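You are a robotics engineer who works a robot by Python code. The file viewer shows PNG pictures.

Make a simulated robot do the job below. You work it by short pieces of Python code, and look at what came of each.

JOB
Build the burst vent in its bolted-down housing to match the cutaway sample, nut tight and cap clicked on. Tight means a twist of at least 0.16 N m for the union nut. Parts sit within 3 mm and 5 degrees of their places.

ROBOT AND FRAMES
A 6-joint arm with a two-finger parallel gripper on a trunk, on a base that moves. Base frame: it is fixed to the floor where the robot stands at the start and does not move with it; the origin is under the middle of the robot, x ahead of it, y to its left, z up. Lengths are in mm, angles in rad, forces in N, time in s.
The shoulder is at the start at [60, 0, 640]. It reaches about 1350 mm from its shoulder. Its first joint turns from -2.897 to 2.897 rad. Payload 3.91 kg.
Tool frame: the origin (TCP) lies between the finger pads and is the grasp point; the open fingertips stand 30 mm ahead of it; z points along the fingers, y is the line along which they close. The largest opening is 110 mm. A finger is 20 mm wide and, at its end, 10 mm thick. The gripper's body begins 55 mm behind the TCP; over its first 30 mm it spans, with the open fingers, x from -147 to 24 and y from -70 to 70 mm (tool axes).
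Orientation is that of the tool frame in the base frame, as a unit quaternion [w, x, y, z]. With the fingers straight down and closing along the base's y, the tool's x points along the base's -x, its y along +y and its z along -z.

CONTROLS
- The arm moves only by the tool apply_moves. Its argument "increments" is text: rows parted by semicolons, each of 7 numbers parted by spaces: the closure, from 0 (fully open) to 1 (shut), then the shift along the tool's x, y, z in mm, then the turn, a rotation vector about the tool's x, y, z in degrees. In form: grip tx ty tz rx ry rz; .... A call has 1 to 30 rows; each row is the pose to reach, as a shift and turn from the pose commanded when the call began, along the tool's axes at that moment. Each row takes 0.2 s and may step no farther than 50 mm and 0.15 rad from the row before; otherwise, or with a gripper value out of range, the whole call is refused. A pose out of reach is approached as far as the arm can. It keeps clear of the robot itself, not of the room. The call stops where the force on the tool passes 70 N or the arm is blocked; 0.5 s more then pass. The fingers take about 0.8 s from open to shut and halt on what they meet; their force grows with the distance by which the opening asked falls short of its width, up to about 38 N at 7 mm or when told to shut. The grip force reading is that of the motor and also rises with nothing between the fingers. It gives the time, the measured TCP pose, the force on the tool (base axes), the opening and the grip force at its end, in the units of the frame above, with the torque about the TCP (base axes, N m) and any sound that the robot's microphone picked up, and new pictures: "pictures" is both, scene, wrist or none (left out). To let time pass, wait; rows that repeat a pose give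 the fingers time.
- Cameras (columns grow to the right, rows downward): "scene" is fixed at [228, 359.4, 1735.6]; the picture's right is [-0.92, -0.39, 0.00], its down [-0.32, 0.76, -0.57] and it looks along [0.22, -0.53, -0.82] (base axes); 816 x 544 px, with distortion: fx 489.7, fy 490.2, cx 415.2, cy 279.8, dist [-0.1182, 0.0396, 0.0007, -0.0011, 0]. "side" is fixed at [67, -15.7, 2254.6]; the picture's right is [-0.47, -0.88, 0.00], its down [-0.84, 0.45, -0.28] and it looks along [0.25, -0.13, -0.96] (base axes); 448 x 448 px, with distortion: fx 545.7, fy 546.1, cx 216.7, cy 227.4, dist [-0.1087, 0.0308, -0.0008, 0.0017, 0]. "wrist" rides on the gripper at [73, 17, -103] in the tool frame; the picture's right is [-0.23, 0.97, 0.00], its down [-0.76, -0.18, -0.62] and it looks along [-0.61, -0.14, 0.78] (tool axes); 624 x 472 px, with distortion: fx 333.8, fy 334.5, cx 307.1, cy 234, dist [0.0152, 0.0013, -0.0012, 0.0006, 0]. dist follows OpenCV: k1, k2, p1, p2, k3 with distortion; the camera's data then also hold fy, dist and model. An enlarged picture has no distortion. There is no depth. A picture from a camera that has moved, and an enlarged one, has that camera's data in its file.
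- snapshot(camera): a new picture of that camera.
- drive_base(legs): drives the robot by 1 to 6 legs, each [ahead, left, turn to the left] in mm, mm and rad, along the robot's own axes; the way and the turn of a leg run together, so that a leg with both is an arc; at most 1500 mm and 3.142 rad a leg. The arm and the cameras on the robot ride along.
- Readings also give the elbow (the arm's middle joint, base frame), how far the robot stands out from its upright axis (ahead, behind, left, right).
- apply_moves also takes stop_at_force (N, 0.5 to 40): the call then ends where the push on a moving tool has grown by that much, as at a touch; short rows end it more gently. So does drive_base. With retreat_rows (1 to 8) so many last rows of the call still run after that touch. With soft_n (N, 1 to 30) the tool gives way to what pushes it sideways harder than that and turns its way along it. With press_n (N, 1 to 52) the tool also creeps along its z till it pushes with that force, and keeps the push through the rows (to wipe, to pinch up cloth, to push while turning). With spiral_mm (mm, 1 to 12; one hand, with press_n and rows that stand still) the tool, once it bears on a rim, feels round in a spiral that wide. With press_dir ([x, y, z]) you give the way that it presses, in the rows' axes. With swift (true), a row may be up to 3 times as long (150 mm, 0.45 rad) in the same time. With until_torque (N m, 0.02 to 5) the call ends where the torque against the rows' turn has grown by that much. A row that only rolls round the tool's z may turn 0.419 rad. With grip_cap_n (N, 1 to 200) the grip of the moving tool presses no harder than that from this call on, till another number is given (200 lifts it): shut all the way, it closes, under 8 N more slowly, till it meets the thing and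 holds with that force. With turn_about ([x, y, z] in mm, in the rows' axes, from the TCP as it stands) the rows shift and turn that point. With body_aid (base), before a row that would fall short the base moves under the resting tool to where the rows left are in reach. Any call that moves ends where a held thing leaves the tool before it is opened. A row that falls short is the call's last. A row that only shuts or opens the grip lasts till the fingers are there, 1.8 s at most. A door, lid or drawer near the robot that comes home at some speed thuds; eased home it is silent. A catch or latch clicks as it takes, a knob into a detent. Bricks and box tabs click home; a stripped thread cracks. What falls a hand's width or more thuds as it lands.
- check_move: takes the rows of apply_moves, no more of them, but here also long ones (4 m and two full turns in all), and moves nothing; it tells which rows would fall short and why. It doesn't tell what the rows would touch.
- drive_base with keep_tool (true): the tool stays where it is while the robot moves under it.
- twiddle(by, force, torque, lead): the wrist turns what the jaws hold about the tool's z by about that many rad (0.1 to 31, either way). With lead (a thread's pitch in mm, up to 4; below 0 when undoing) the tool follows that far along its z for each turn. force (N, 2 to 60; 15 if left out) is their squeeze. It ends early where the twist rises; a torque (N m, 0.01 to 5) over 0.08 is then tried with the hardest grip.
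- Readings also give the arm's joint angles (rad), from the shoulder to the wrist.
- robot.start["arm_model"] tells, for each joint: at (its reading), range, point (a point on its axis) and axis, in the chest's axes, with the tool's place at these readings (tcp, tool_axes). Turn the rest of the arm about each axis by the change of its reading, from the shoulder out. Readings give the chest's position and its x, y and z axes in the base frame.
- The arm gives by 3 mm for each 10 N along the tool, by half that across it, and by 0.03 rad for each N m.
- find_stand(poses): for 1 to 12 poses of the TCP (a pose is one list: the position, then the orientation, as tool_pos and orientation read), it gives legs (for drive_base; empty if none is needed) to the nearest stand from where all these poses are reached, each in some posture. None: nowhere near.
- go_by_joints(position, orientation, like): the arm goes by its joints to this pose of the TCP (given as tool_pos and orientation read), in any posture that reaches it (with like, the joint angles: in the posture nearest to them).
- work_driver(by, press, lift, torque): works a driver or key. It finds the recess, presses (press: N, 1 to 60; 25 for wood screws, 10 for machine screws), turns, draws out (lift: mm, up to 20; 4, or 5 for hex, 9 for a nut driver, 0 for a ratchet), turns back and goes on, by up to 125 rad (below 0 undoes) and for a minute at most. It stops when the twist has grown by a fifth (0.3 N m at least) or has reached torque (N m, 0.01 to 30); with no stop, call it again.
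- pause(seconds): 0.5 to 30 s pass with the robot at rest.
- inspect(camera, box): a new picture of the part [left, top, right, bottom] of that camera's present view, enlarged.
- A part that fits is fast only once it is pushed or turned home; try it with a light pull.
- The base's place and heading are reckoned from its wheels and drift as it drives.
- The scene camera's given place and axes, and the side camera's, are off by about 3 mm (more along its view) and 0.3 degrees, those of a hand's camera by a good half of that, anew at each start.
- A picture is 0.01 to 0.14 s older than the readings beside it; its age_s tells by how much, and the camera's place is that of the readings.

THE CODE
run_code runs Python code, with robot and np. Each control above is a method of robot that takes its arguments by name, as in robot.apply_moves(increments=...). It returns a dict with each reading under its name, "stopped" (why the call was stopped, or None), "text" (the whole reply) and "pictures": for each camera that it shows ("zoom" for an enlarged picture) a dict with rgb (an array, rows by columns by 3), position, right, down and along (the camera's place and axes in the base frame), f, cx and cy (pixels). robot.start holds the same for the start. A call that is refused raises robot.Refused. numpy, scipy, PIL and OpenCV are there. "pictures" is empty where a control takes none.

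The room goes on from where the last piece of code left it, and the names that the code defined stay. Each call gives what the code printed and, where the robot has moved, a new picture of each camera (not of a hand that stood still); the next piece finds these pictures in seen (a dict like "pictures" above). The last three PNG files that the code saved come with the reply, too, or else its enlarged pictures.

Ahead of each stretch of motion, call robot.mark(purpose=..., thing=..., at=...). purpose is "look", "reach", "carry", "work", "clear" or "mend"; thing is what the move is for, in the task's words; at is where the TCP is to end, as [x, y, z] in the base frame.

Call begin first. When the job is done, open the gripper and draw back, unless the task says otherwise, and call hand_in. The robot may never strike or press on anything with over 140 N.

Request:
begin()

```text
The code runs in /workdir/runs/start0.
clock: 0.0
tool_pos: [301.4, -631.9, 1173.4]
orientation: [-0.001, 0.0, 1.0, 0.0]
wrist_force: [-0.4, 0.3, 1.0]
wrist_torque: [0.01, -0.03, -0.01]
width: 110.2
grip_force: 0.0
joint angles: [1.208, 0.175, 0.0, 1.175, 0.0, 1.789, -1.208]
elbow: [112.7, -137.2, 1215.9]
robot x, y, heading: [2.4, -0.6, 0.005]
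stands out: [450.0, 305.0, 305.0, 702.0]
chest position: [61.1, -0.7, 638.8]
chest axes: [[1.0, 0.0, -0.002], [0.0, 1.0, 0.0027], [0.002, -0.0027, 1.0]]
at 0 s; pictures: scene, wrist, side
```

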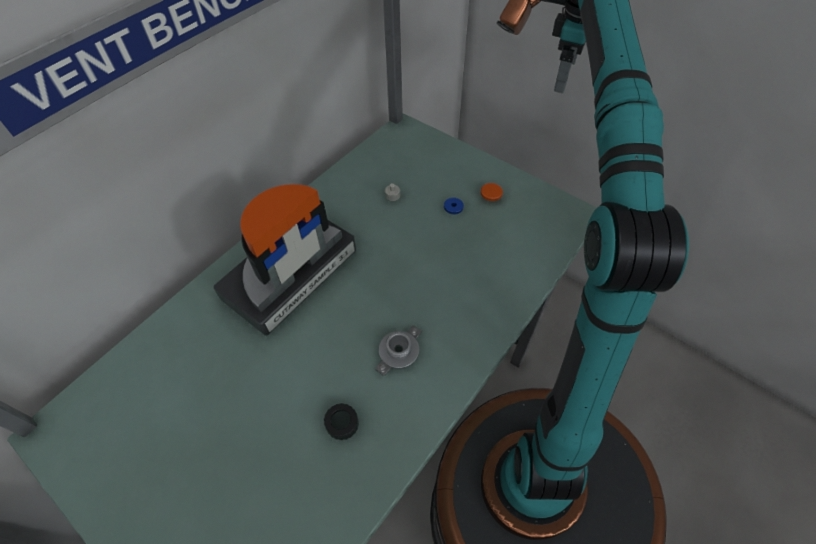

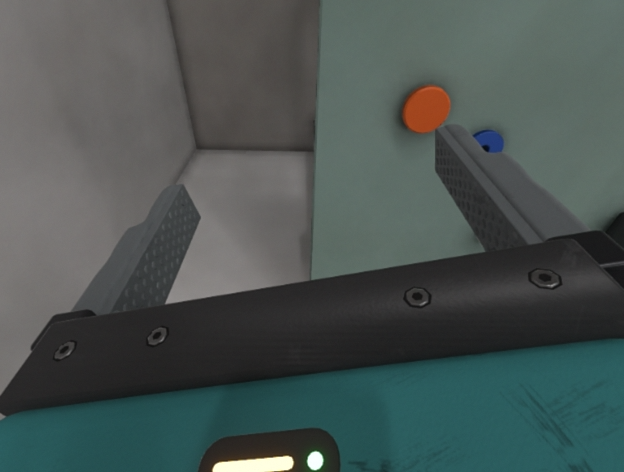

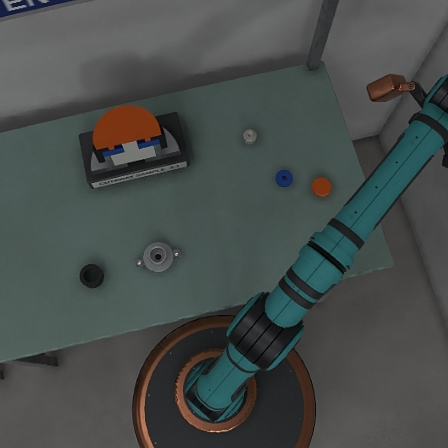

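```python
from PIL import Image
import cv2
print(robot.start.keys())
print(robot.start['arm_model'])
for k,v in robot.start['pictures'].items():
    print(k,{a:b for a,b in v.items() if a!='rgb'})
def insp(cam,box,name):
    r=robot.inspect(camera=cam,box=box)
    p=r['pictures']['zoom']
    Image.fromarray(p['rgb']).save(name+'.png')
    return p
z1=insp('scene',[220,170,370,320],'a')
z2=insp('side',[80,95,190,195],'b')
print({a:b for a,b in z1.items() if a!='rgb'},z1['rgb'].shape)
```

```text
dict_keys(['stopped', 'text', 'clock', 'tool_pos', 'orientation', 'wrist_force', 'wrist_torque', 'width', 'grip_force', 'joint angles', 'elbow', 'robot x, y, heading', 'stands out', 'chest position', 'chest axes', 'pictures', 'arm_model'])
{'at': [1.20777, 0.17401, 0.0, 1.17513, -0.00035, 1.78931, -1.20812], 'range': [[-2.86234, 2.86234], [-1.46608, 2.05949], [0.0, 0.0], [0.03491, 2.56563], [-2.86234, 2.86234], [-2.00713, 2.00713], [-3.00197, 3.00197]], 'point': [[-1.0, 1.3, -149.4], [-1.3, 1.7, 0.6], [9.3, -26.6, 175.9], [50.2, -135.3, 577.0], [107.1, -285.2, 661.1], [235.8, -624.3, 744.1], [236.0, -624.7, 674.1]], 'axis': [[0.002, -0.0027, -1.0], [0.9348, 0.3551, 0.0009], [0.0, 0.0, 0.0], [0.9348, 0.3551, 0.0009], [0.346, -0.9113, 0.223], [0.9348, 0.355, 0.0005], [0.0028, -0.0058, -1.0]], 'slides': [False, False, False, False, False, False, False], 'tcp': [236.4, -625.5, 539.1], 'tool_axes': [[-1.0, -0.0003, -0.0028], [-0.0003, 1.0, -0.0058], [0.0028, -0.0058, -1.0]]}
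scene {'position': array([ 228. ,  359.4, 1735.6]), 'right': array([-0.9208, -0.3901,  0.    ]), 'down': array([-0.3202,  0.7558, -0.5712]), 'along': array([ 0.2228, -0.5259, -0.8208]), 'f': 489.7, 'cx': 415.2, 'cy': 279.8, 'fy': 490.2, 'dist': array([-0.1182,  0.0396,  0.0007, -0.0011,  0.    ]), 'model': 'radial', 'age_s': 0.106}
wrist {'position': array([ 227.9, -615.3, 1278.1]), 'right': array([2.265e-01, 9.740e-01, 4.000e-04]), 'down': array([ 0.7627, -0.1777,  0.6219]), 'along': array([ 0.6057, -0.1406, -0.7831]), 'f': 333.8, 'cx': 307.1, 'cy': 234.0, 'fy': 334.5, 'dist': array([ 0.0152,  0.0013, -0.0012,  0.0006,  0.    ]), 'model': 'radial', 'age_s': 0.106}
side {'position': array([  67. ,  -15.7, 2254.6]), 'right': array([-0.4739, -0.8806,  0.    ]), 'down': array([-0.8443,  0.4544, -0.2841]), 'along': array([ 0.2502, -0.1346, -0.9588]), 'f': 545.7, 'cx': 216.7, 'cy': 227.4, 'fy': 546.1, 'dist': array([-0.1087,  0.0308, -0.0008,  0.0017,  0.    ]), 'model': 'radial', 'age_s': 0.132}
{'position': array([ 228. ,  359.4, 1735.6]), 'right': array([-0.9208, -0.3901,  0.    ]), 'down': array([-0.3202,  0.7558, -0.5712]), 'along': array([ 0.2228, -0.5259, -0.8208]), 'f': 1731.6, 'cx': 841.1, 'cy': 397.2, 'age_s': 0.106} (542, 816, 3)
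at 0 s; pictures: a.png, b.png
```

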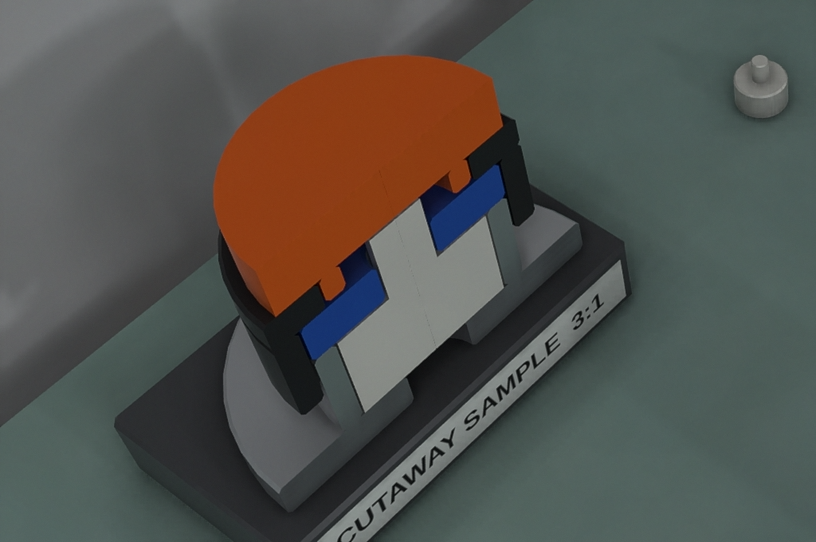

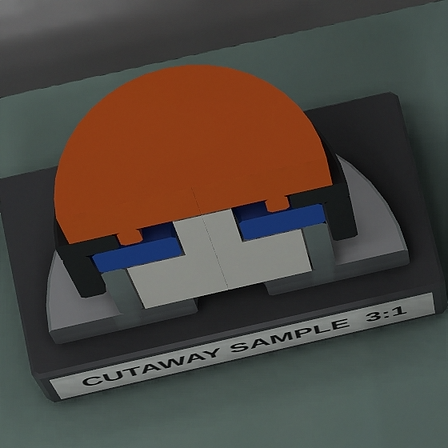

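```python
zA=insp('scene',[375,155,511,246],'a')
zB=insp('scene',[335,305,465,391],'b')
zC=insp('scene',[275,378,405,464],'c')
```

```text
at 0 s; pictures: a.png, b.png, c.png
```

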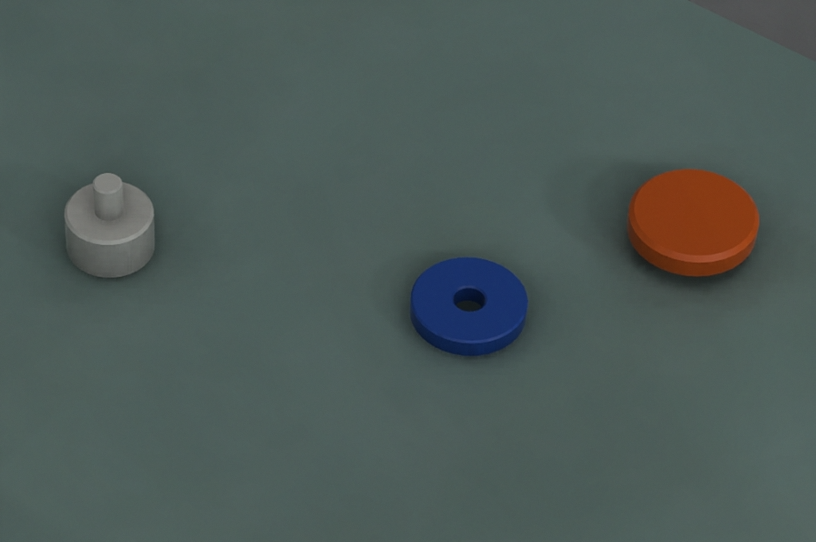

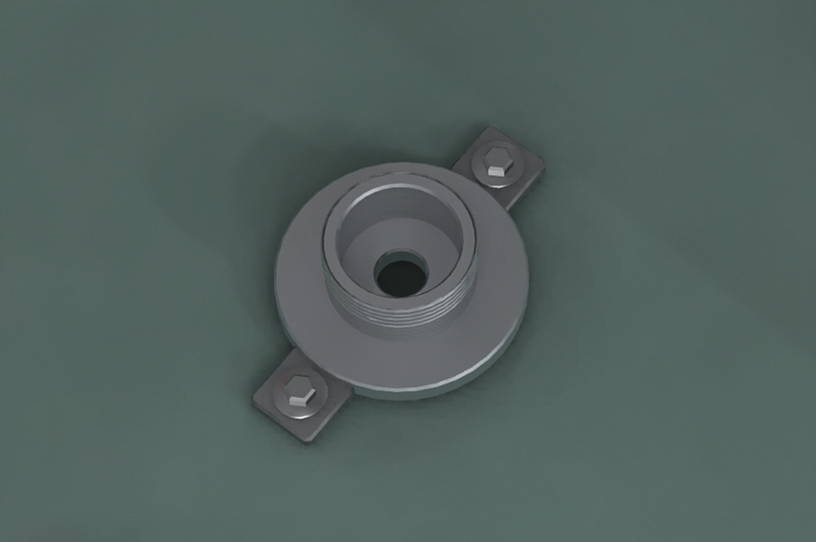

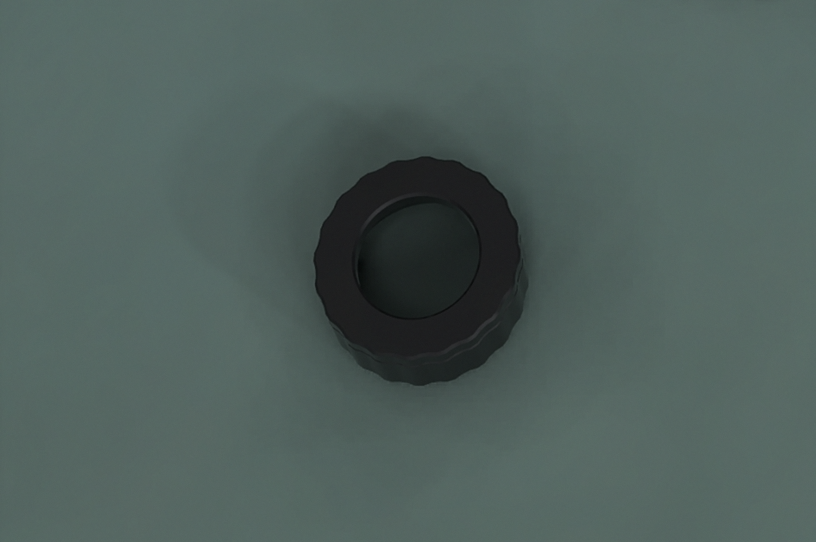

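```python
sA=insp('side',[265,145,339,219],'a')
sB=insp('side',[122,220,196,294],'b')
sC=insp('side',[55,238,129,312],'c')
```

```text
at 0 s; pictures: a.png, b.png, c.png
```

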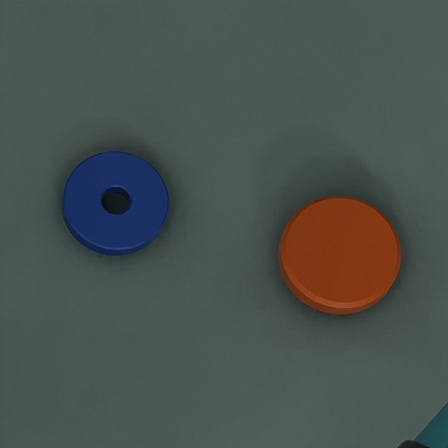

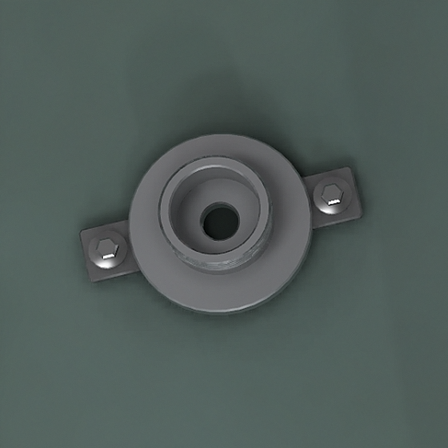

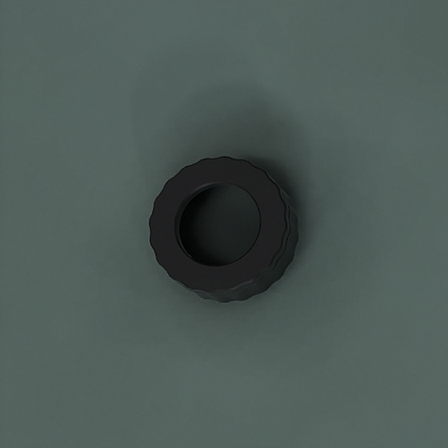

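```python
sD=insp('side',[213,100,287,174],'a')
wA=insp('wrist',[390,70,520,170],'b')
zS=insp('scene',[228,190,364,300],'c')
```

```text
at 0 s; pictures: a.png, b.png, c.png
```

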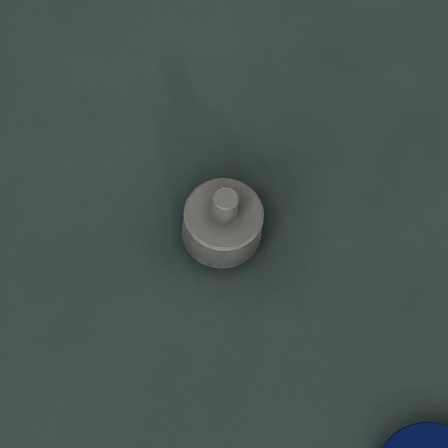

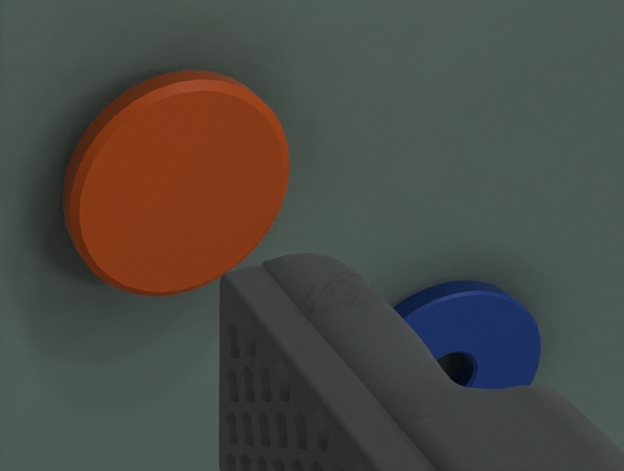

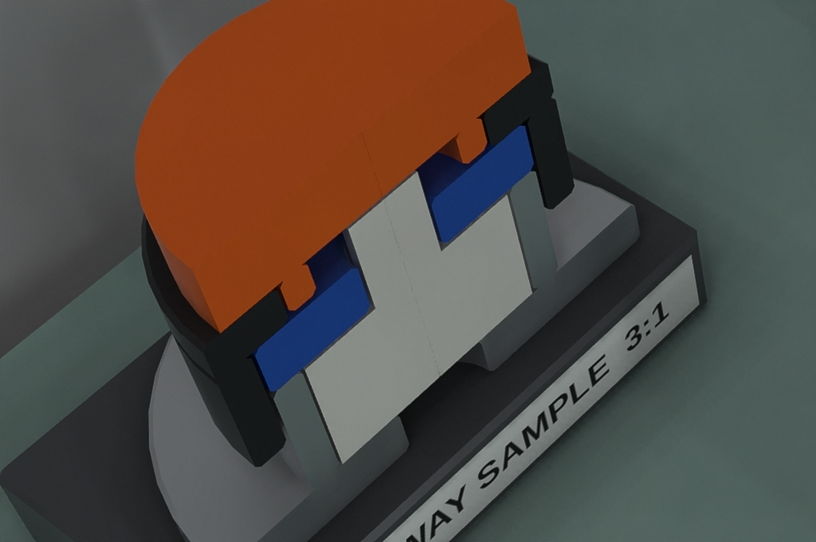

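```python
def ray(p,u,v):
    if p.get('dist') is not None:
        K=np.array([[p['f'],0,p['cx']],[0,p.get('fy',p['f']),p['cy']],[0,0,1]])
        x,y=cv2.undistortPoints(np.array([[[u,v]]],float),K,np.array(p['dist']))[0,0]
    else:
        x=(u-p['cx'])/p['f'];y=(v-p['cy'])/p.get('fy',p['f'])
    d=x*np.array(p['right'])+y*np.array(p['down'])+np.array(p['along'])
    return np.array(p['position'],float),d/np.linalg.norm(d)
def proj(p,X):
    X=np.atleast_2d(X)-p['position']
    z=X@p['along'];x=X@p['right']/z;y=X@p['down']/z
    if p.get('dist') is not None:
        k1,k2,p1,p2,k3=p['dist'];r2=x*x+y*y
        s=1+k1*r2+k2*r2**2+k3*r2**3
        x,y=x*s+2*p1*x*y+p2*(r2+2*x*x),y*s+p1*(r2+2*y*y)+2*p2*x*y
    return np.stack([p['f']*x+p['cx'],p.get('fy',p['f'])*y+p['cy']],1)
def tri(*obs):
    A=np.zeros((3,3));b=np.zeros(3);R=[]
    for p,u,v in obs:
        o,d=ray(p,u,v);M=np.eye(3)-np.outer(d,d);A+=M;b+=M@o;R.append((o,M))
    X=np.linalg.solve(A,b)
    return X.round(1),[round(np.linalg.norm(M@(X-o)),1) for o,M in R]
def onz(p,u,v,z):
    o,d=ray(p,u,v);return o+d*(z-o[2])/d[2]
print('stem top',tri((zA,108,183),(sD,225.5,198)))
print('plug top',tri((zA,109.5,211),(sD,223.7,213.5)))
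print('ring top',tri((zA,469,298),(sA,116,200)))
print('cap top',tri((zA,694,213),(sA,341,250)), tri((zA,694,213),(sA,341,250),(wA,180,192)))
print('housing top',tri((zB,399,240),(sB,216,207.5)))
print('bolt1',tri((zB,498,157),(sB,332,193)))
print('bolt2',tri((zB,298,387),(sB,107,247)))
print('nut top',tri((zC,417,255),(sC,218,223.5)))
```

```text
stem top (array([ 617.8, -417.3,  893. ]), [np.float64(0.4), np.float64(0.4)])
plug top (array([ 617.9, -417.6,  876.8]), [np.float64(0.4), np.float64(0.4)])
ring top (array([ 465.5, -440.4,  865.2]), [np.float64(0.8), np.float64(0.8)])
cap top (array([ 393.5, -514.3,  874.7]), [np.float64(1.3), np.float64(1.3)]) (array([ 391. , -509.8,  880.3]), [np.float64(1.1), np.float64(3.4), np.float64(2.9)])
housing top (array([433.8, -38.8, 876. ]), [np.float64(1.5), np.float64(1.5)])
bolt1 (array([420.1, -86.7, 859.5]), [np.float64(1.3), np.float64(1.3)])
bolt2 (array([446.6,  10.7, 854.6]), [np.float64(1.1), np.float64(1.1)])
nut top (array([469.5, 140.1, 866.4]), [np.float64(1.1), np.float64(1.1)])
at 0 s; pictures: none, as the robot has not moved
```

```python
prs=[((342,463),(143,309)),((532,291),(311,271)),((306,370),(130,266)),((508,195),(307,228)),((344,232),(172,221)),((416,171),(231,209)),((220,332),(67,245)),((531,71),(331,184))]
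P=[]
for a,b in prs:
    X,e=tri((zS,*a),(z2,*b));print(X,e);P.append(X)
P=np.array(P);c=P.mean(0)
u=np.linalg.svd((P-c)[:,:2])[2][0];u=np.array([*u,0]);
if u[1]>0:u=-u
print(u,c)
s=4
xs=np.arange(-130,130,1/s);zs=np.arange(1060,850,-1/s)
XX,ZZ=np.meshgrid(xs,zs)
W=np.array([c[0],c[1],0])+XX[...,None]*u+ZZ[...,None]*np.array([0,0,1])
uv=proj(z1,W.reshape(-1,3)).reshape(*XX.shape,2).astype(np.float32)
im=cv2.remap(z1['rgb'],uv[...,0],uv[...,1],cv2.INTER_CUBIC)
im=np.clip((im/255.)**0.7*300,0,255).astype(np.uint8)
for z in range(860,1060,15):
    y=int((1060-z)*s);cv2.line(im,(0,y),(20,y),(255,255,0),1);cv2.putText(im,str(z),(22,y+4),0,0.4,(255,255,0))
Image.fromarray(im).save('a.png')
```

```text
[691.4 -44.4 926.9] [np.float64(0.3), np.float64(0.3)]
[ 662.6 -153.4  928.8] [np.float64(0.4), np.float64(0.4)]
[695.1 -48.3 984.4] [np.float64(0.5), np.float64(0.5)]
[ 665.8 -158.4  985. ] [np.float64(1.1), np.float64(1.1)]
[ 684.6  -82.2 1036.4] [np.float64(0.9), np.float64(0.9)]
[ 672.8 -117.1 1040.4] [np.float64(0.8), np.float64(0.8)]
[ 696.9  -19.1 1043. ] [np.float64(0.8), np.float64(0.8)]
[ 655.8 -177.7 1044.9] [np.float64(0.1), np.float64(0.1)]
[-0.25440656 -0.96709736  0.        ] [ 678.125 -100.075  998.725]
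at 0 s; pictures: a.png
```

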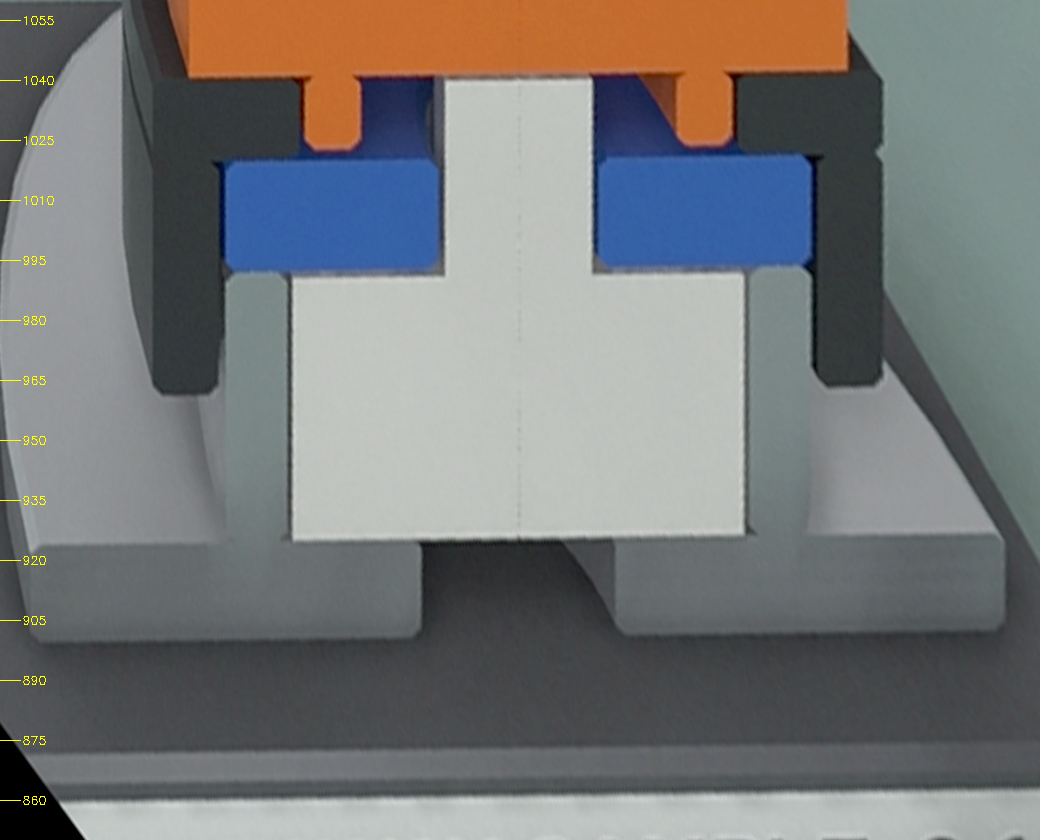

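```python
from scipy.spatial.transform import Rotation as Rot
from scipy.optimize import least_squares
def q2R(q): return Rot.from_quat([q[1],q[2],q[3],q[0]]).as_matrix()
R0=np.diag([-1.,1,-1])
def Ryaw(a): return Rot.from_euler('z',a).as_matrix()@R0
S=dict(p=np.array(robot.start['tool_pos'],float),R=R0.copy(),g=0.0)
LOG=[]
def G(w): return float(np.clip(1-w/110.,0,1))
def rows_for(poses):
    out=[]
    for g,p,R in poses:
        t=S['R'].T@(np.array(p)-S['p']);r=np.degrees(Rot.from_matrix(S['R'].T@R).as_rotvec())
        out.append(' '.join('%.4f'%x for x in [g,*t,*r]))
    return '; '.join(out)
def show(r):
    Rm=q2R(r['orientation'])
    print('stop:',r['stopped'],'| pos',r['tool_pos'],'cmd',S['p'].round(1),'rot err deg',np.degrees(Rot.from_matrix(Rm@S['R'].T).as_rotvec()).round(2),'F',r['wrist_force'],'T',r['wrist_torque'],'w',r['width'],'gf',r['grip_force'])
def run(poses,**kw):
    r=robot.apply_moves(increments=rows_for(poses),**kw)
    S['g'],S['p'],S['R']=poses[-1][0],np.array(poses[-1][1],float),poses[-1][2]
    LOG.append((dict(S),r));show(r);return r
def path(wps,R=None,g=None,step=42,rad=40,gspan=(0,1),rspan=(0,1),nmin=3):
    pts=[S['p']]+[np.array(w,float) for w in wps]
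    D=[pts[0]]
    for i in range(1,len(pts)-1):
        a,b,c=pts[i-1:i+2]
        ra=min(rad,np.linalg.norm(b-a)*0.5);rc=min(rad,np.linalg.norm(c-b)*0.5)
        A=b+(a-b)/np.linalg.norm(a-b)*ra;C=b+(c-b)/np.linalg.norm(c-b)*rc
        for t in np.linspace(0,1,15): D.append((1-t)**2*A+2*t*(1-t)*b+t*t*C)
    D.append(pts[-1]);D=np.array(D)
    s=np.r_[0,np.cumsum(np.linalg.norm(np.diff(D,axis=0),axis=1)+1e-9)]
    R=S['R'] if R is None else R; g=S['g'] if g is None else g
    rv=Rot.from_matrix(R@S['R'].T).as_rotvec()
    n=int(max(nmin,np.ceil(s[-1]*1.5/step),np.ceil(np.linalg.norm(rv)*1.5/0.14/(rspan[1]-rspan[0]))))
    out=[]
    for k in range(1,n+1):
        t=k/n;e=3*t*t-2*t**3
        p=np.array([np.interp(e*s[-1],s,D[:,j]) for j in range(3)])
        eg=np.clip((e-gspan[0])/(gspan[1]-gspan[0]),0,1);er=np.clip((e-rspan[0])/(rspan[1]-rspan[0]),0,1)
        out.append((S['g']+(g-S['g'])*eg,p,Rot.from_rotvec(rv*er).as_matrix()@S['R']))
    return out
ps=path([[617,-417,975]],g=G(50))
print(len(ps),robot.check_move(increments=rows_for(ps))['text'])
robot.mark(purpose='reach',thing='pale plug with stem',at=[617,-417,908])
r=run(ps)
print(r['text'])
```

```text
16 every row is in reach
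stop: None | pos [615.0, -416.1, 975.2] cmd [ 617. -417.  975.] rot err deg [-0.11  0.23 -0.11] F [-0.3, -0.7, 0.5] T [0.01, 0.02, 0.01] w 50.1 gf 0.1
clock: 4.5
tool_pos: [615.0, -416.1, 975.2]
orientation: [-0.002, 0.001, 1.0, -0.001]
wrist_force: [-0.3, -0.7, 0.5]
wrist_torque: [0.01, 0.02, 0.01]
width: 50.1
grip_force: 0.1
joint angles: [0.644, 0.164, 0.0, 1.552, -0.003, 1.424, -0.639]
elbow: [172.8, -83.9, 1217.1]
joints allow a turn about the tool's z of: [3.665, -2.269]
robot x, y, heading: [2.4, -0.6, 0.005]
stands out: [765.0, 305.0, 305.0, 479.0]
chest position: [62.8, -1.9, 639.1]
chest axes: [[1.0, 0.0, -0.0032], [0.0, 1.0, 0.0017], [0.0032, -0.0017, 1.0]]
at 4 s; pictures: scene, wrist, side
```

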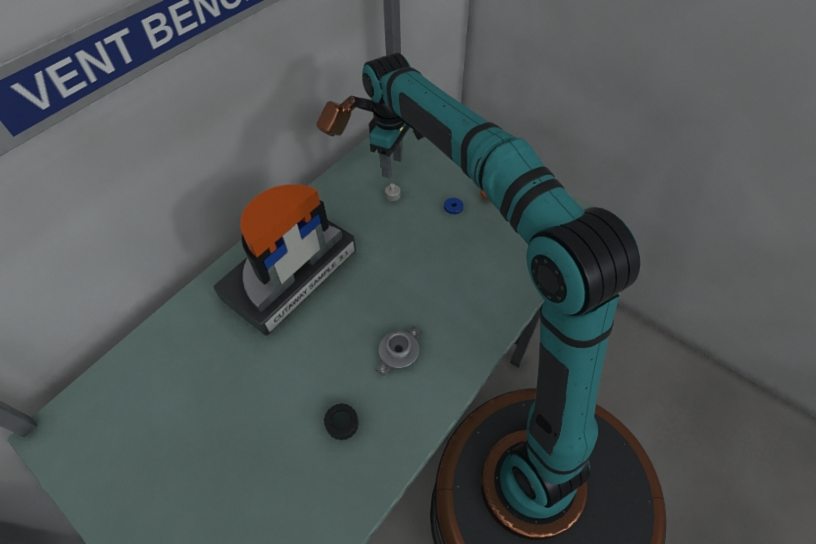

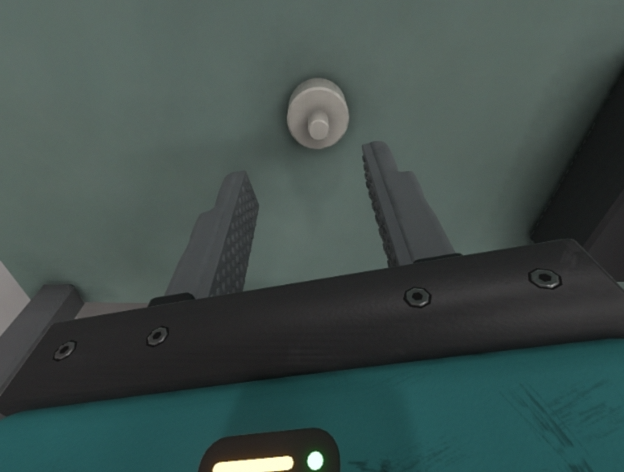

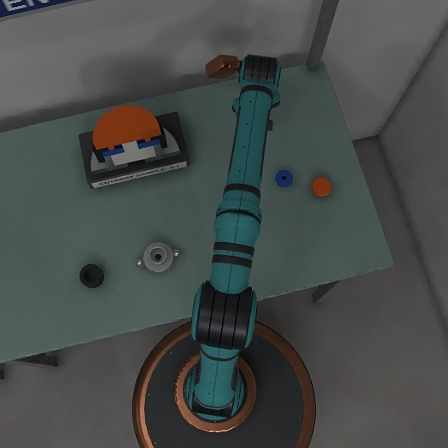

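```python
w1=insp('wrist',[266,75,370,153],'a')
w1f=insp('wrist',[200,70,420,236],'b')
sc1=insp('scene',[325,120,461,211],'c')
print({a:b for a,b in w1.items() if a!='rgb'})
print({a:b for a,b in seen['wrist'].items() if a!='rgb'})
def cam_in_tool(p,r):
    Rm=q2R(r['orientation'])
    return Rm.T@(p['position']-np.array(r['tool_pos'])),Rm.T@np.array([p['right'],p['down'],p['along']]).T
print(cam_in_tool(w1,r));print(cam_in_tool(wA,robot.start))
print(r['joint angles'],r['orientation'])
```

```text
{'position': array([ 542.5, -399.5, 1079.7]), 'right': array([ 0.2311,  0.9729, -0.0037]), 'down': array([ 0.7628, -0.1788,  0.6214]), 'along': array([ 0.604 , -0.1465, -0.7834]), 'f': 2007.1, 'cx': 246.8, 'cy': 952.5, 'age_s': 0.11}
{'position': array([ 542.5, -399.5, 1079.7]), 'right': array([ 0.2311,  0.9729, -0.0037]), 'down': array([ 0.7628, -0.1788,  0.6214]), 'along': array([ 0.604 , -0.1465, -0.7834]), 'f': 333.8, 'cx': 307.1, 'cy': 234.0, 'fy': 334.5, 'dist': array([ 0.0152,  0.0013, -0.0012,  0.0006,  0.    ]), 'model': 'radial', 'age_s': 0.11}
(array([  72.9503297 ,   16.24580773, -104.24194515]), array([[-2.29162802e-01, -7.60666343e-01, -6.07419559e-01],
       [ 9.73364796e-01, -1.78522023e-01, -1.43723913e-01],
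       [ 8.33209601e-04, -6.24089611e-01,  7.81267385e-01]]))
(array([  73.70925279,   16.6       , -104.55279075]), array([[-2.26498747e-01, -7.61454676e-01, -6.07264987e-01],
       [ 9.74000000e-01, -1.77700000e-01, -1.40600000e-01],
       [-8.52998747e-04, -6.23424155e-01,  7.81887035e-01]]))
[0.644, 0.164, 0.0, 1.552, -0.003, 1.424, -0.639] [-0.002, 0.001, 1.0, -0.001]
at 4 s; pictures: a.png, b.png, c.png
```

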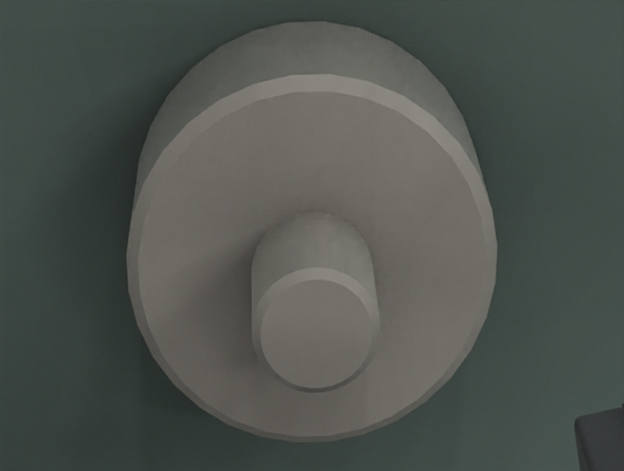

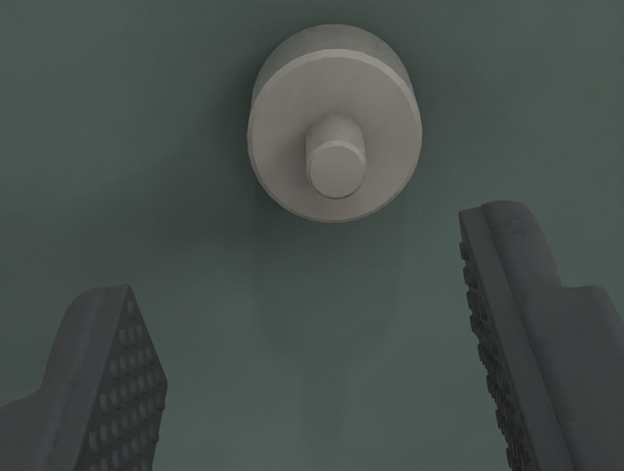

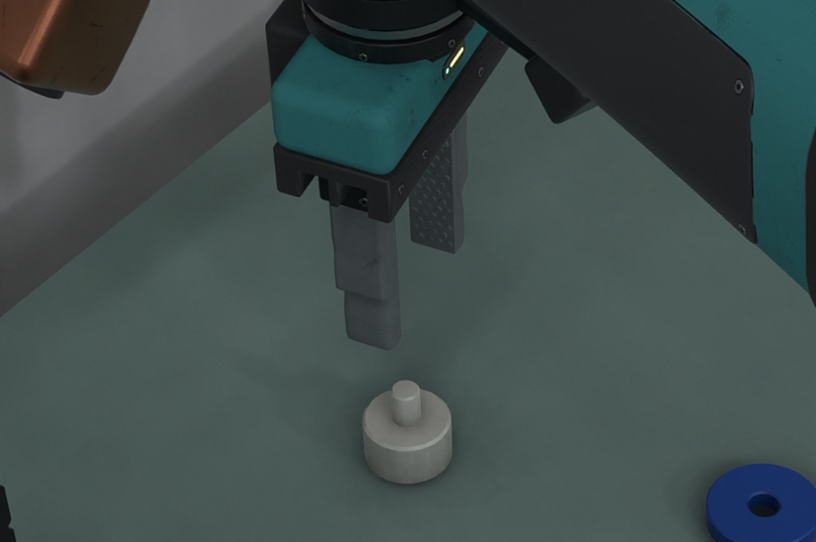

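```python
from scipy.ndimage import map_coordinates, gaussian_filter
CT=[cam_in_tool(w1,r),cam_in_tool(wA,robot.start)]
def camtool():
    p=np.mean([c[0] for c in CT],0);U,_,V=np.linalg.svd(np.mean([c[1] for c in CT],0));return p,U@V
Cp,CR=camtool();print(Cp,CR)
def at(pic,p=np.zeros(3),R=np.eye(3)):
    q=dict(pic);q['position']=np.array(p)+R@Cp;M=R@CR;q['right'],q['down'],q['along']=M[:,0],M[:,1],M[:,2];return q
t=at(w1f)
for uv in [(129,285),(167,383),(459,212)]: print(onz(t,*uv,30).round(2))
print(onz(at(wA),221,274,30).round(2))
t=at(robot.start['pictures']['wrist'])
for uv in [(182,184),(200,217),(435.5,127)]: print(onz(t,*uv,30).round(2))

def circ(c,r,a): return np.stack([c[0]+r*np.cos(a),c[1]+r*np.sin(a),np.full_like(a,c[2])],1)
def fitcirc(pic,uvs,z):
    P=np.array([onz(pic,u,v,z) for u,v in uvs])[:,:2]
    f=least_squares(lambda x:np.linalg.norm(P-x[:2],axis=1)-x[2],[*P.mean(0),10],loss='soft_l1',f_scale=0.1)
    return f.x,np.std(f.fun)
def edges(pic,c,r,a0=0,a1=360,w=5,n=90,thr=1.2,sig=1.0):
    im=gaussian_filter(pic['rgb'].astype(float),(sig,sig,0));H,W=im.shape[:2]
    a=np.radians(np.linspace(a0,a1,n,endpoint=False))
    uv=proj(pic,circ(c,r,a));tt=proj(pic,circ(c,r,a+0.01))-uv;tt/=np.linalg.norm(tt,axis=1)[:,None];nn=np.stack([-tt[:,1],tt[:,0]],1)
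    s=np.arange(-w,w+0.01,0.25);out=[]
    for q,m in zip(uv,nn):
        L=q+s[:,None]*m
        if L.min()<1 or L[:,0].max()>W-2 or L[:,1].max()>H-2: continue
        v=np.stack([map_coordinates(im[...,k],[L[:,1],L[:,0]],order=1) for k in range(3)],1)
        g=np.linalg.norm(np.gradient(gaussian_filter(v,(2,0)),0.25,axis=0),axis=1);i=g.argmax()
        if g[i]>thr and 0<i<len(s)-1: out.append(L[i])
    return np.array(out)
def refine(pic,uvs,z,arcs=[(0,360)],w=4,**k):
    x,e=fitcirc(pic,uvs,z)
    for ww in (w,min(w,3)):
        E=np.vstack([e_ for e_ in [edges(pic,[x[0],x[1],z],x[2],a0,a1,w=ww,n=int((a1-a0)/3),**k) for a0,a1 in arcs] if len(e_)])
        x,e=fitcirc(pic,E,z)
    return x,e,E
def overlay(pic,circles=(),pts=(),name='a',gam=0.7,sc=2):
    im=np.clip((pic['rgb']/255.)**gam*280,0,255).astype(np.uint8)
    im=cv2.resize(im,None,fx=sc,fy=sc,interpolation=cv2.INTER_CUBIC)
    for c,r in circles:
        for q in proj(pic,circ(c,r,np.radians(np.arange(0,360,4.)))): cv2.circle(im,tuple(int(round((x+.5)*sc-.5)) for x in q),1,(255,255,0),-1)
    for E in pts:
        for q in E: cv2.circle(im,tuple(int(round((x+.5)*sc-.5)) for x in q),1,(255,0,0),-1)
    Image.fromarray(im).save(name+'.png')
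W1=at(w1,S['p'],S['R'])
xa,e,Ea=refine(W1,[(127,260),(497,255),(315,74),(310,442),(180,131),(446,128)],874);print(xa,e)
xb,e,Eb=refine(W1,[(260,333),(372,333),(316,280),(316,388)],891,w=3);print(xb,e)
xc,e,Ec=refine(W1,[(315,21),(180,80),(440,80),(240,36),(385,37)],853,arcs=[(110,230)]);print(xc,e)
overlay(W1,pts=[Ea,Eb,Ec])
```

```text
[  73.32979124   16.42290386 -104.39736795] [[-2.27861452e-01 -7.61050443e-01 -6.07356058e-01]
 [ 9.73693565e-01 -1.78096137e-01 -1.42135877e-01]
 [ 4.80479384e-06 -6.23765973e-01  7.81611164e-01]]
[ 10.3  -26.63  30.  ]
[ -8.7  -26.64  30.  ]
[10.55 25.56 30.  ]
[10.68 55.73 30.  ]
[ 10.5  -57.31  30.  ]
[ -8.61 -57.15  30.  ]
[11.27 55.78 30.  ]
[ 617.05585944 -410.94799269   19.01672797] 0.04127398285459432
[ 617.34738828 -410.99750081    5.37531424] 0.013985812028239675
[ 617.54290896 -411.0112841    19.13788451] 0.02779540161850739
at 4 s; pictures: a.png
```

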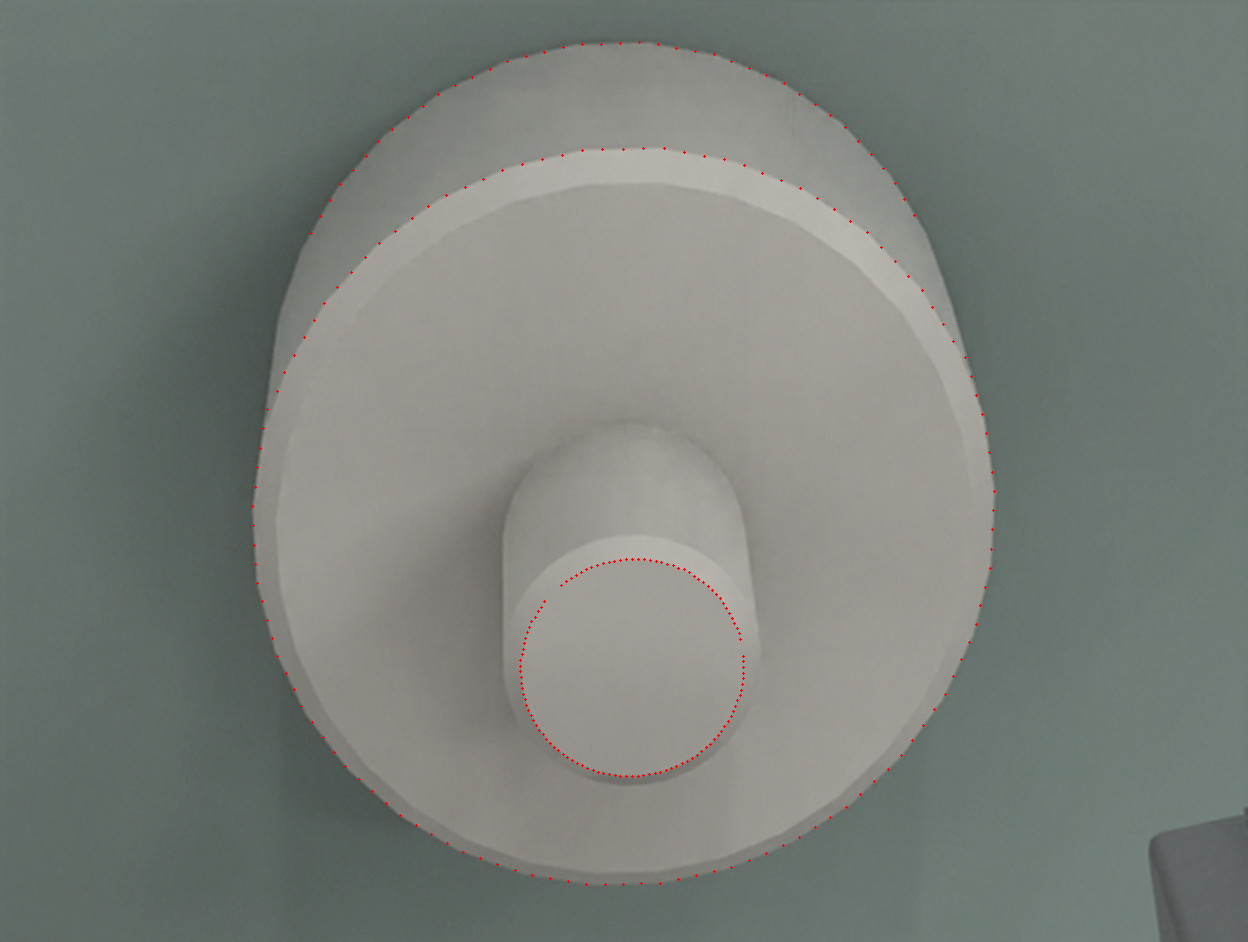

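```python
xs_,e,Es=refine(sc1,[(363,418),(451,416),(408,447),(378,396),(436,394)],874,arcs=[(-50,220)],w=2);print(xs_,e)
xt,e,Et=refine(sc1,[(392.5,389),(418.5,389),(405.5,380),(405.5,398)],891,w=2);print(xt,e)
xd,e,Ed=refine(sD,[(184,215),(264,215),(224,178),(224,250)],874,w=2);print(xd,e)
overlay(sc1,pts=[Es,Et,proj(sc1,[S['p']+[sx*9.5,-25.8,-30] for sx in (1,-1)])],name='a')
print(proj(sc1,[S['p']+[sx*9.5,-25.8,-30] for sx in (1,-1)]))
wl=insp('wrist',[195,150,299,228],'b');wr=insp('wrist',[325,120,429,198],'c')
```

```text
[ 619.3336952  -421.01390331   18.08410696] 0.34361754951541
[ 619.16754221 -419.85936159    5.33414218] 0.3390843267534839
[ 619.27042948 -418.07979348   18.5472079 ] 0.10092743152200805
[[406.56545867 250.06308593]
 [449.11164686 262.49187372]]
at 4 s; pictures: a.png, b.png, c.png
```

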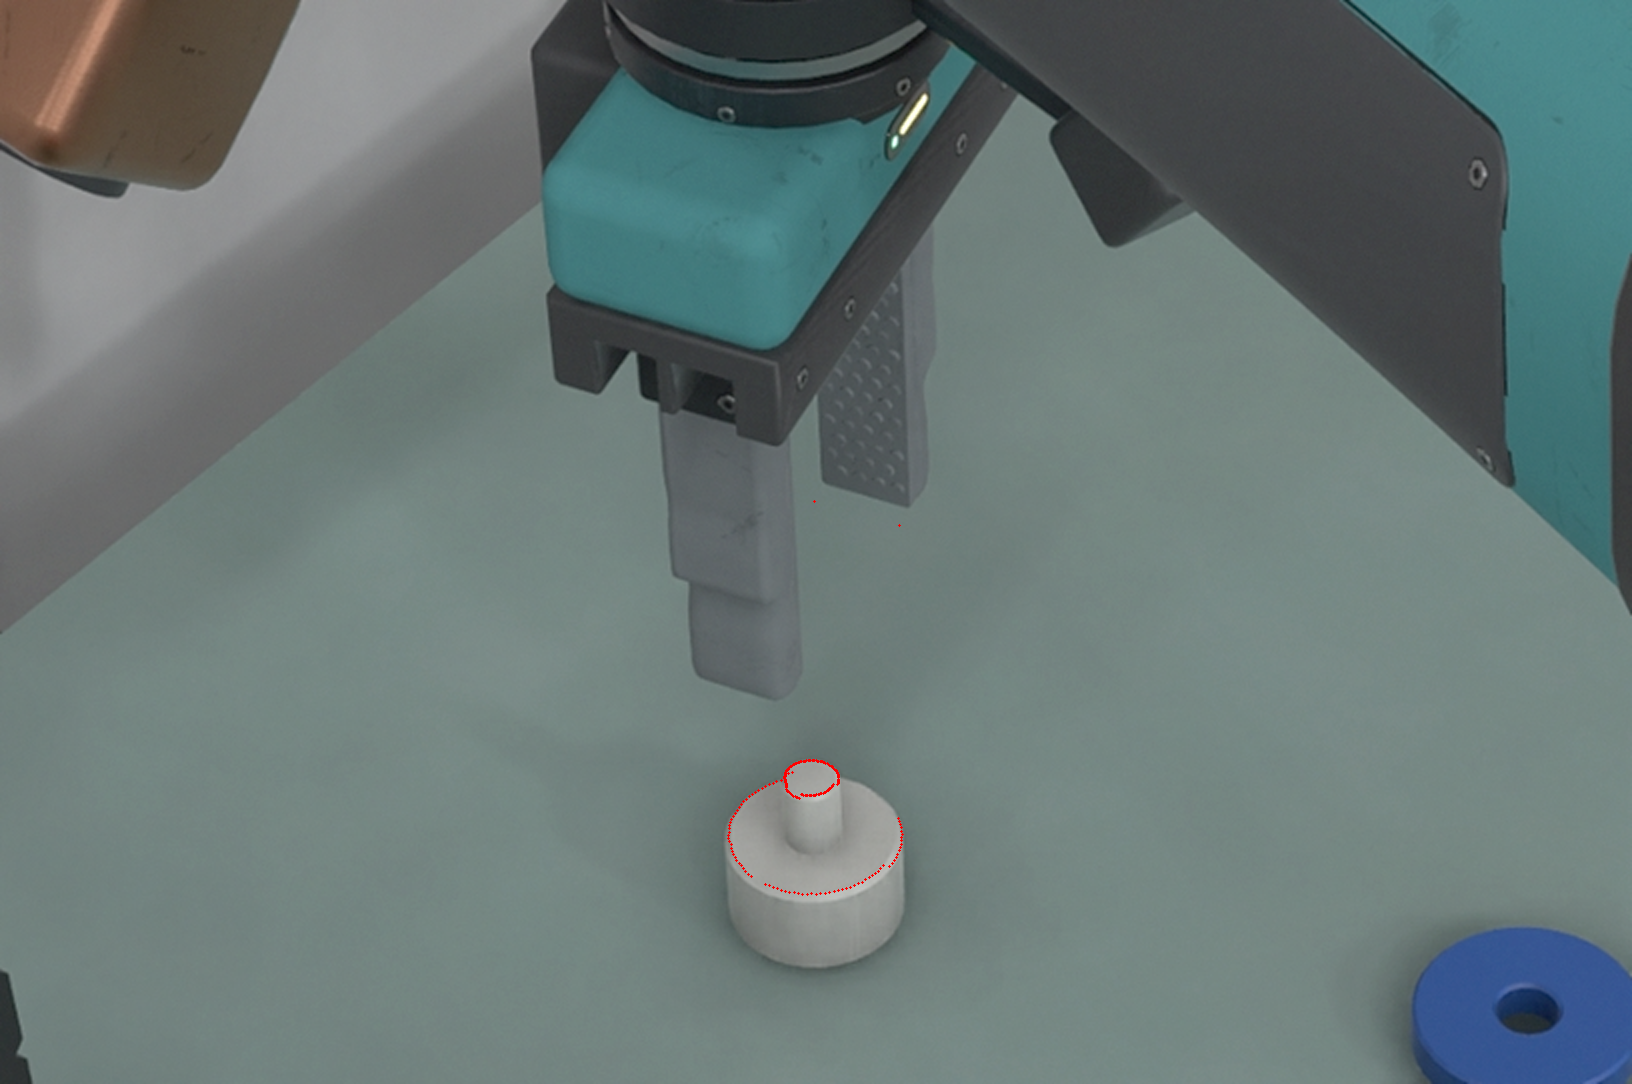

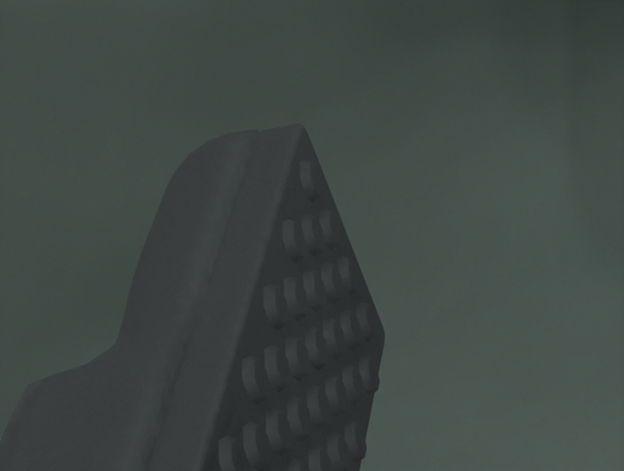

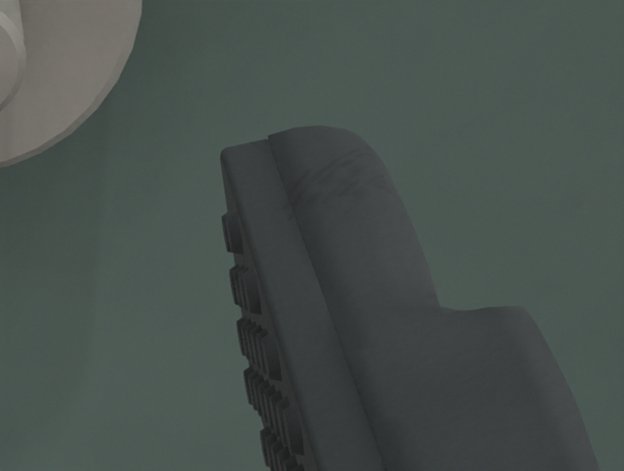

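```python
print(tri((sc1,400.8,398.8),(W1,316,333.5)))
for pic,uv in [(wl,(302,124)),(wl,(385,332)),(wr,(220,150))]: print(onz(at(pic),*uv,30).round(2),onz(at(pic),*uv,28.4).round(2))
```

```text
(array([ 616.4, -410.8,  894.1]), [np.float64(0.3), np.float64(0.3)])
[ 10.5  -26.64  30.  ] [ 11.25 -26.12  28.4 ]
[ -8.58 -26.46  30.  ] [ -7.61 -25.95  28.4 ]
[10.64 25.48 30.  ] [11.38 25.37 28.4 ]
at 4 s; pictures: none, as the robot has not moved
```

```python
P1=S['p'].copy()
robot.mark(purpose='reach',thing='pale plug with stem',at=[617.7,-410.4,910])
r=run(path([[617.7,-410.4,940],[617.7,-410.4,910]],g=G(32),step=22))
w2=insp('wrist',[230,115,390,235],'a')
CT.append(cam_in_tool(w2,r));print(CT[-1][0])
sc2=insp('scene',[325,120,461,211],'b')
```

```text
stop: None | pos [615.7, -409.8, 911.0] cmd [ 617.7 -410.4  910. ] rot err deg [0.11 0.11 0.23] F [-0.3, -0.4, 1.6] T [0.02, -0.03, 0.0] w 31.2 gf 0.0
[  72.33742698   17.79669522 -103.72036588]
at 6 s; pictures: scene, wrist, side, a.png, b.png
```

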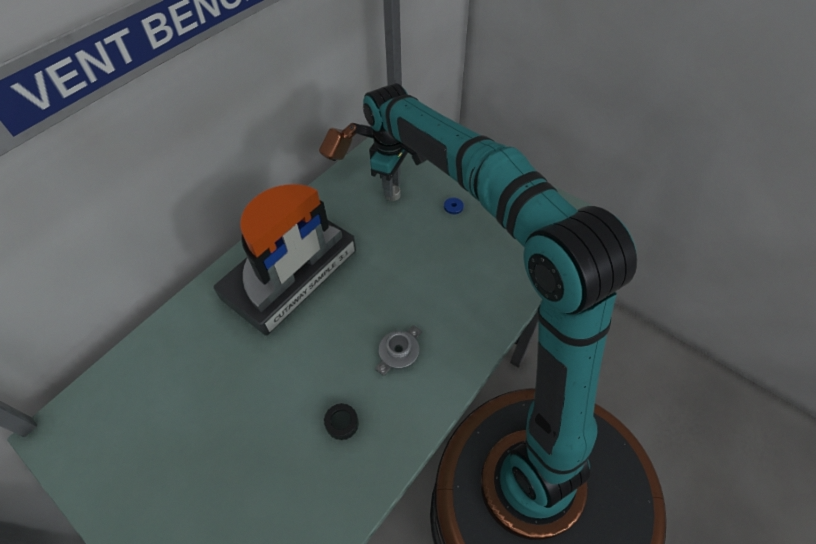

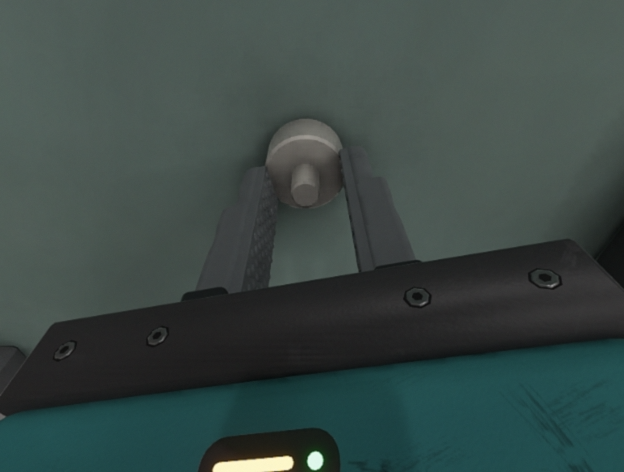

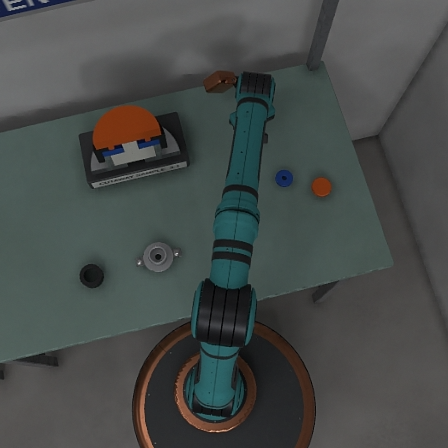

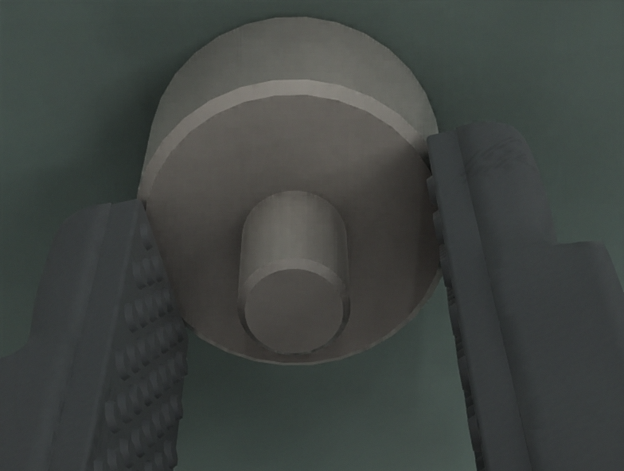

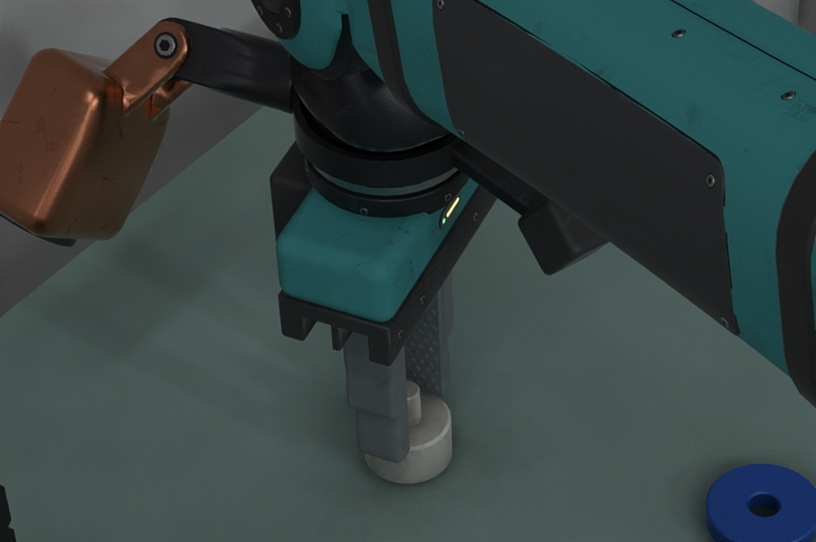

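```python
W2=at(w2,S['p'],S['R'])
xa2,e,Ea2=refine(W2,[(290,80),(150,180),(420,136),(290,364),(400,325),(220,351)],877,arcs=[(125,230),(-55,20)]);print(xa2,e)
xb2,e,Eb2=refine(W2,[(245,311),(343,311),(294,269),(294,353)],894,w=3);print(xb2,e)
for z in (873,875,877,879): print(z,fitcirc(W1,Ea,z)[0].round(2),fitcirc(W2,Ea2,z)[0].round(2))
for z in (890,892,894,896): print(z,fitcirc(W1,Eb,z)[0].round(3),fitcirc(W2,Eb2,z)[0].round(3))
overlay(W2,pts=[Ea2,Eb2],sc=1)
```

```text
[ 616.87138684 -411.77221874   18.81181175] 0.05011022716043007
[ 617.16868281 -411.82867647    5.33474866] 0.06877029865128444
873 [ 617.41 -411.     19.11] [ 618.98 -412.29   19.36]
875 [ 616.7  -410.9    18.92] [ 617.93 -412.03   19.09]
877 [ 615.98 -410.8    18.74] [ 616.87 -411.77   18.81]
879 [ 615.27 -410.7    18.55] [ 615.82 -411.51   18.54]
890 [ 617.738 -411.053    5.404] [ 619.587 -412.422    5.512]
892 [ 616.956 -410.942    5.347] [ 618.378 -412.125    5.423]
894 [ 616.174 -410.832    5.29 ] [ 617.169 -411.829    5.335]
896 [ 615.392 -410.721    5.233] [ 615.96  -411.532    5.246]
at 6 s; pictures: a.png
```

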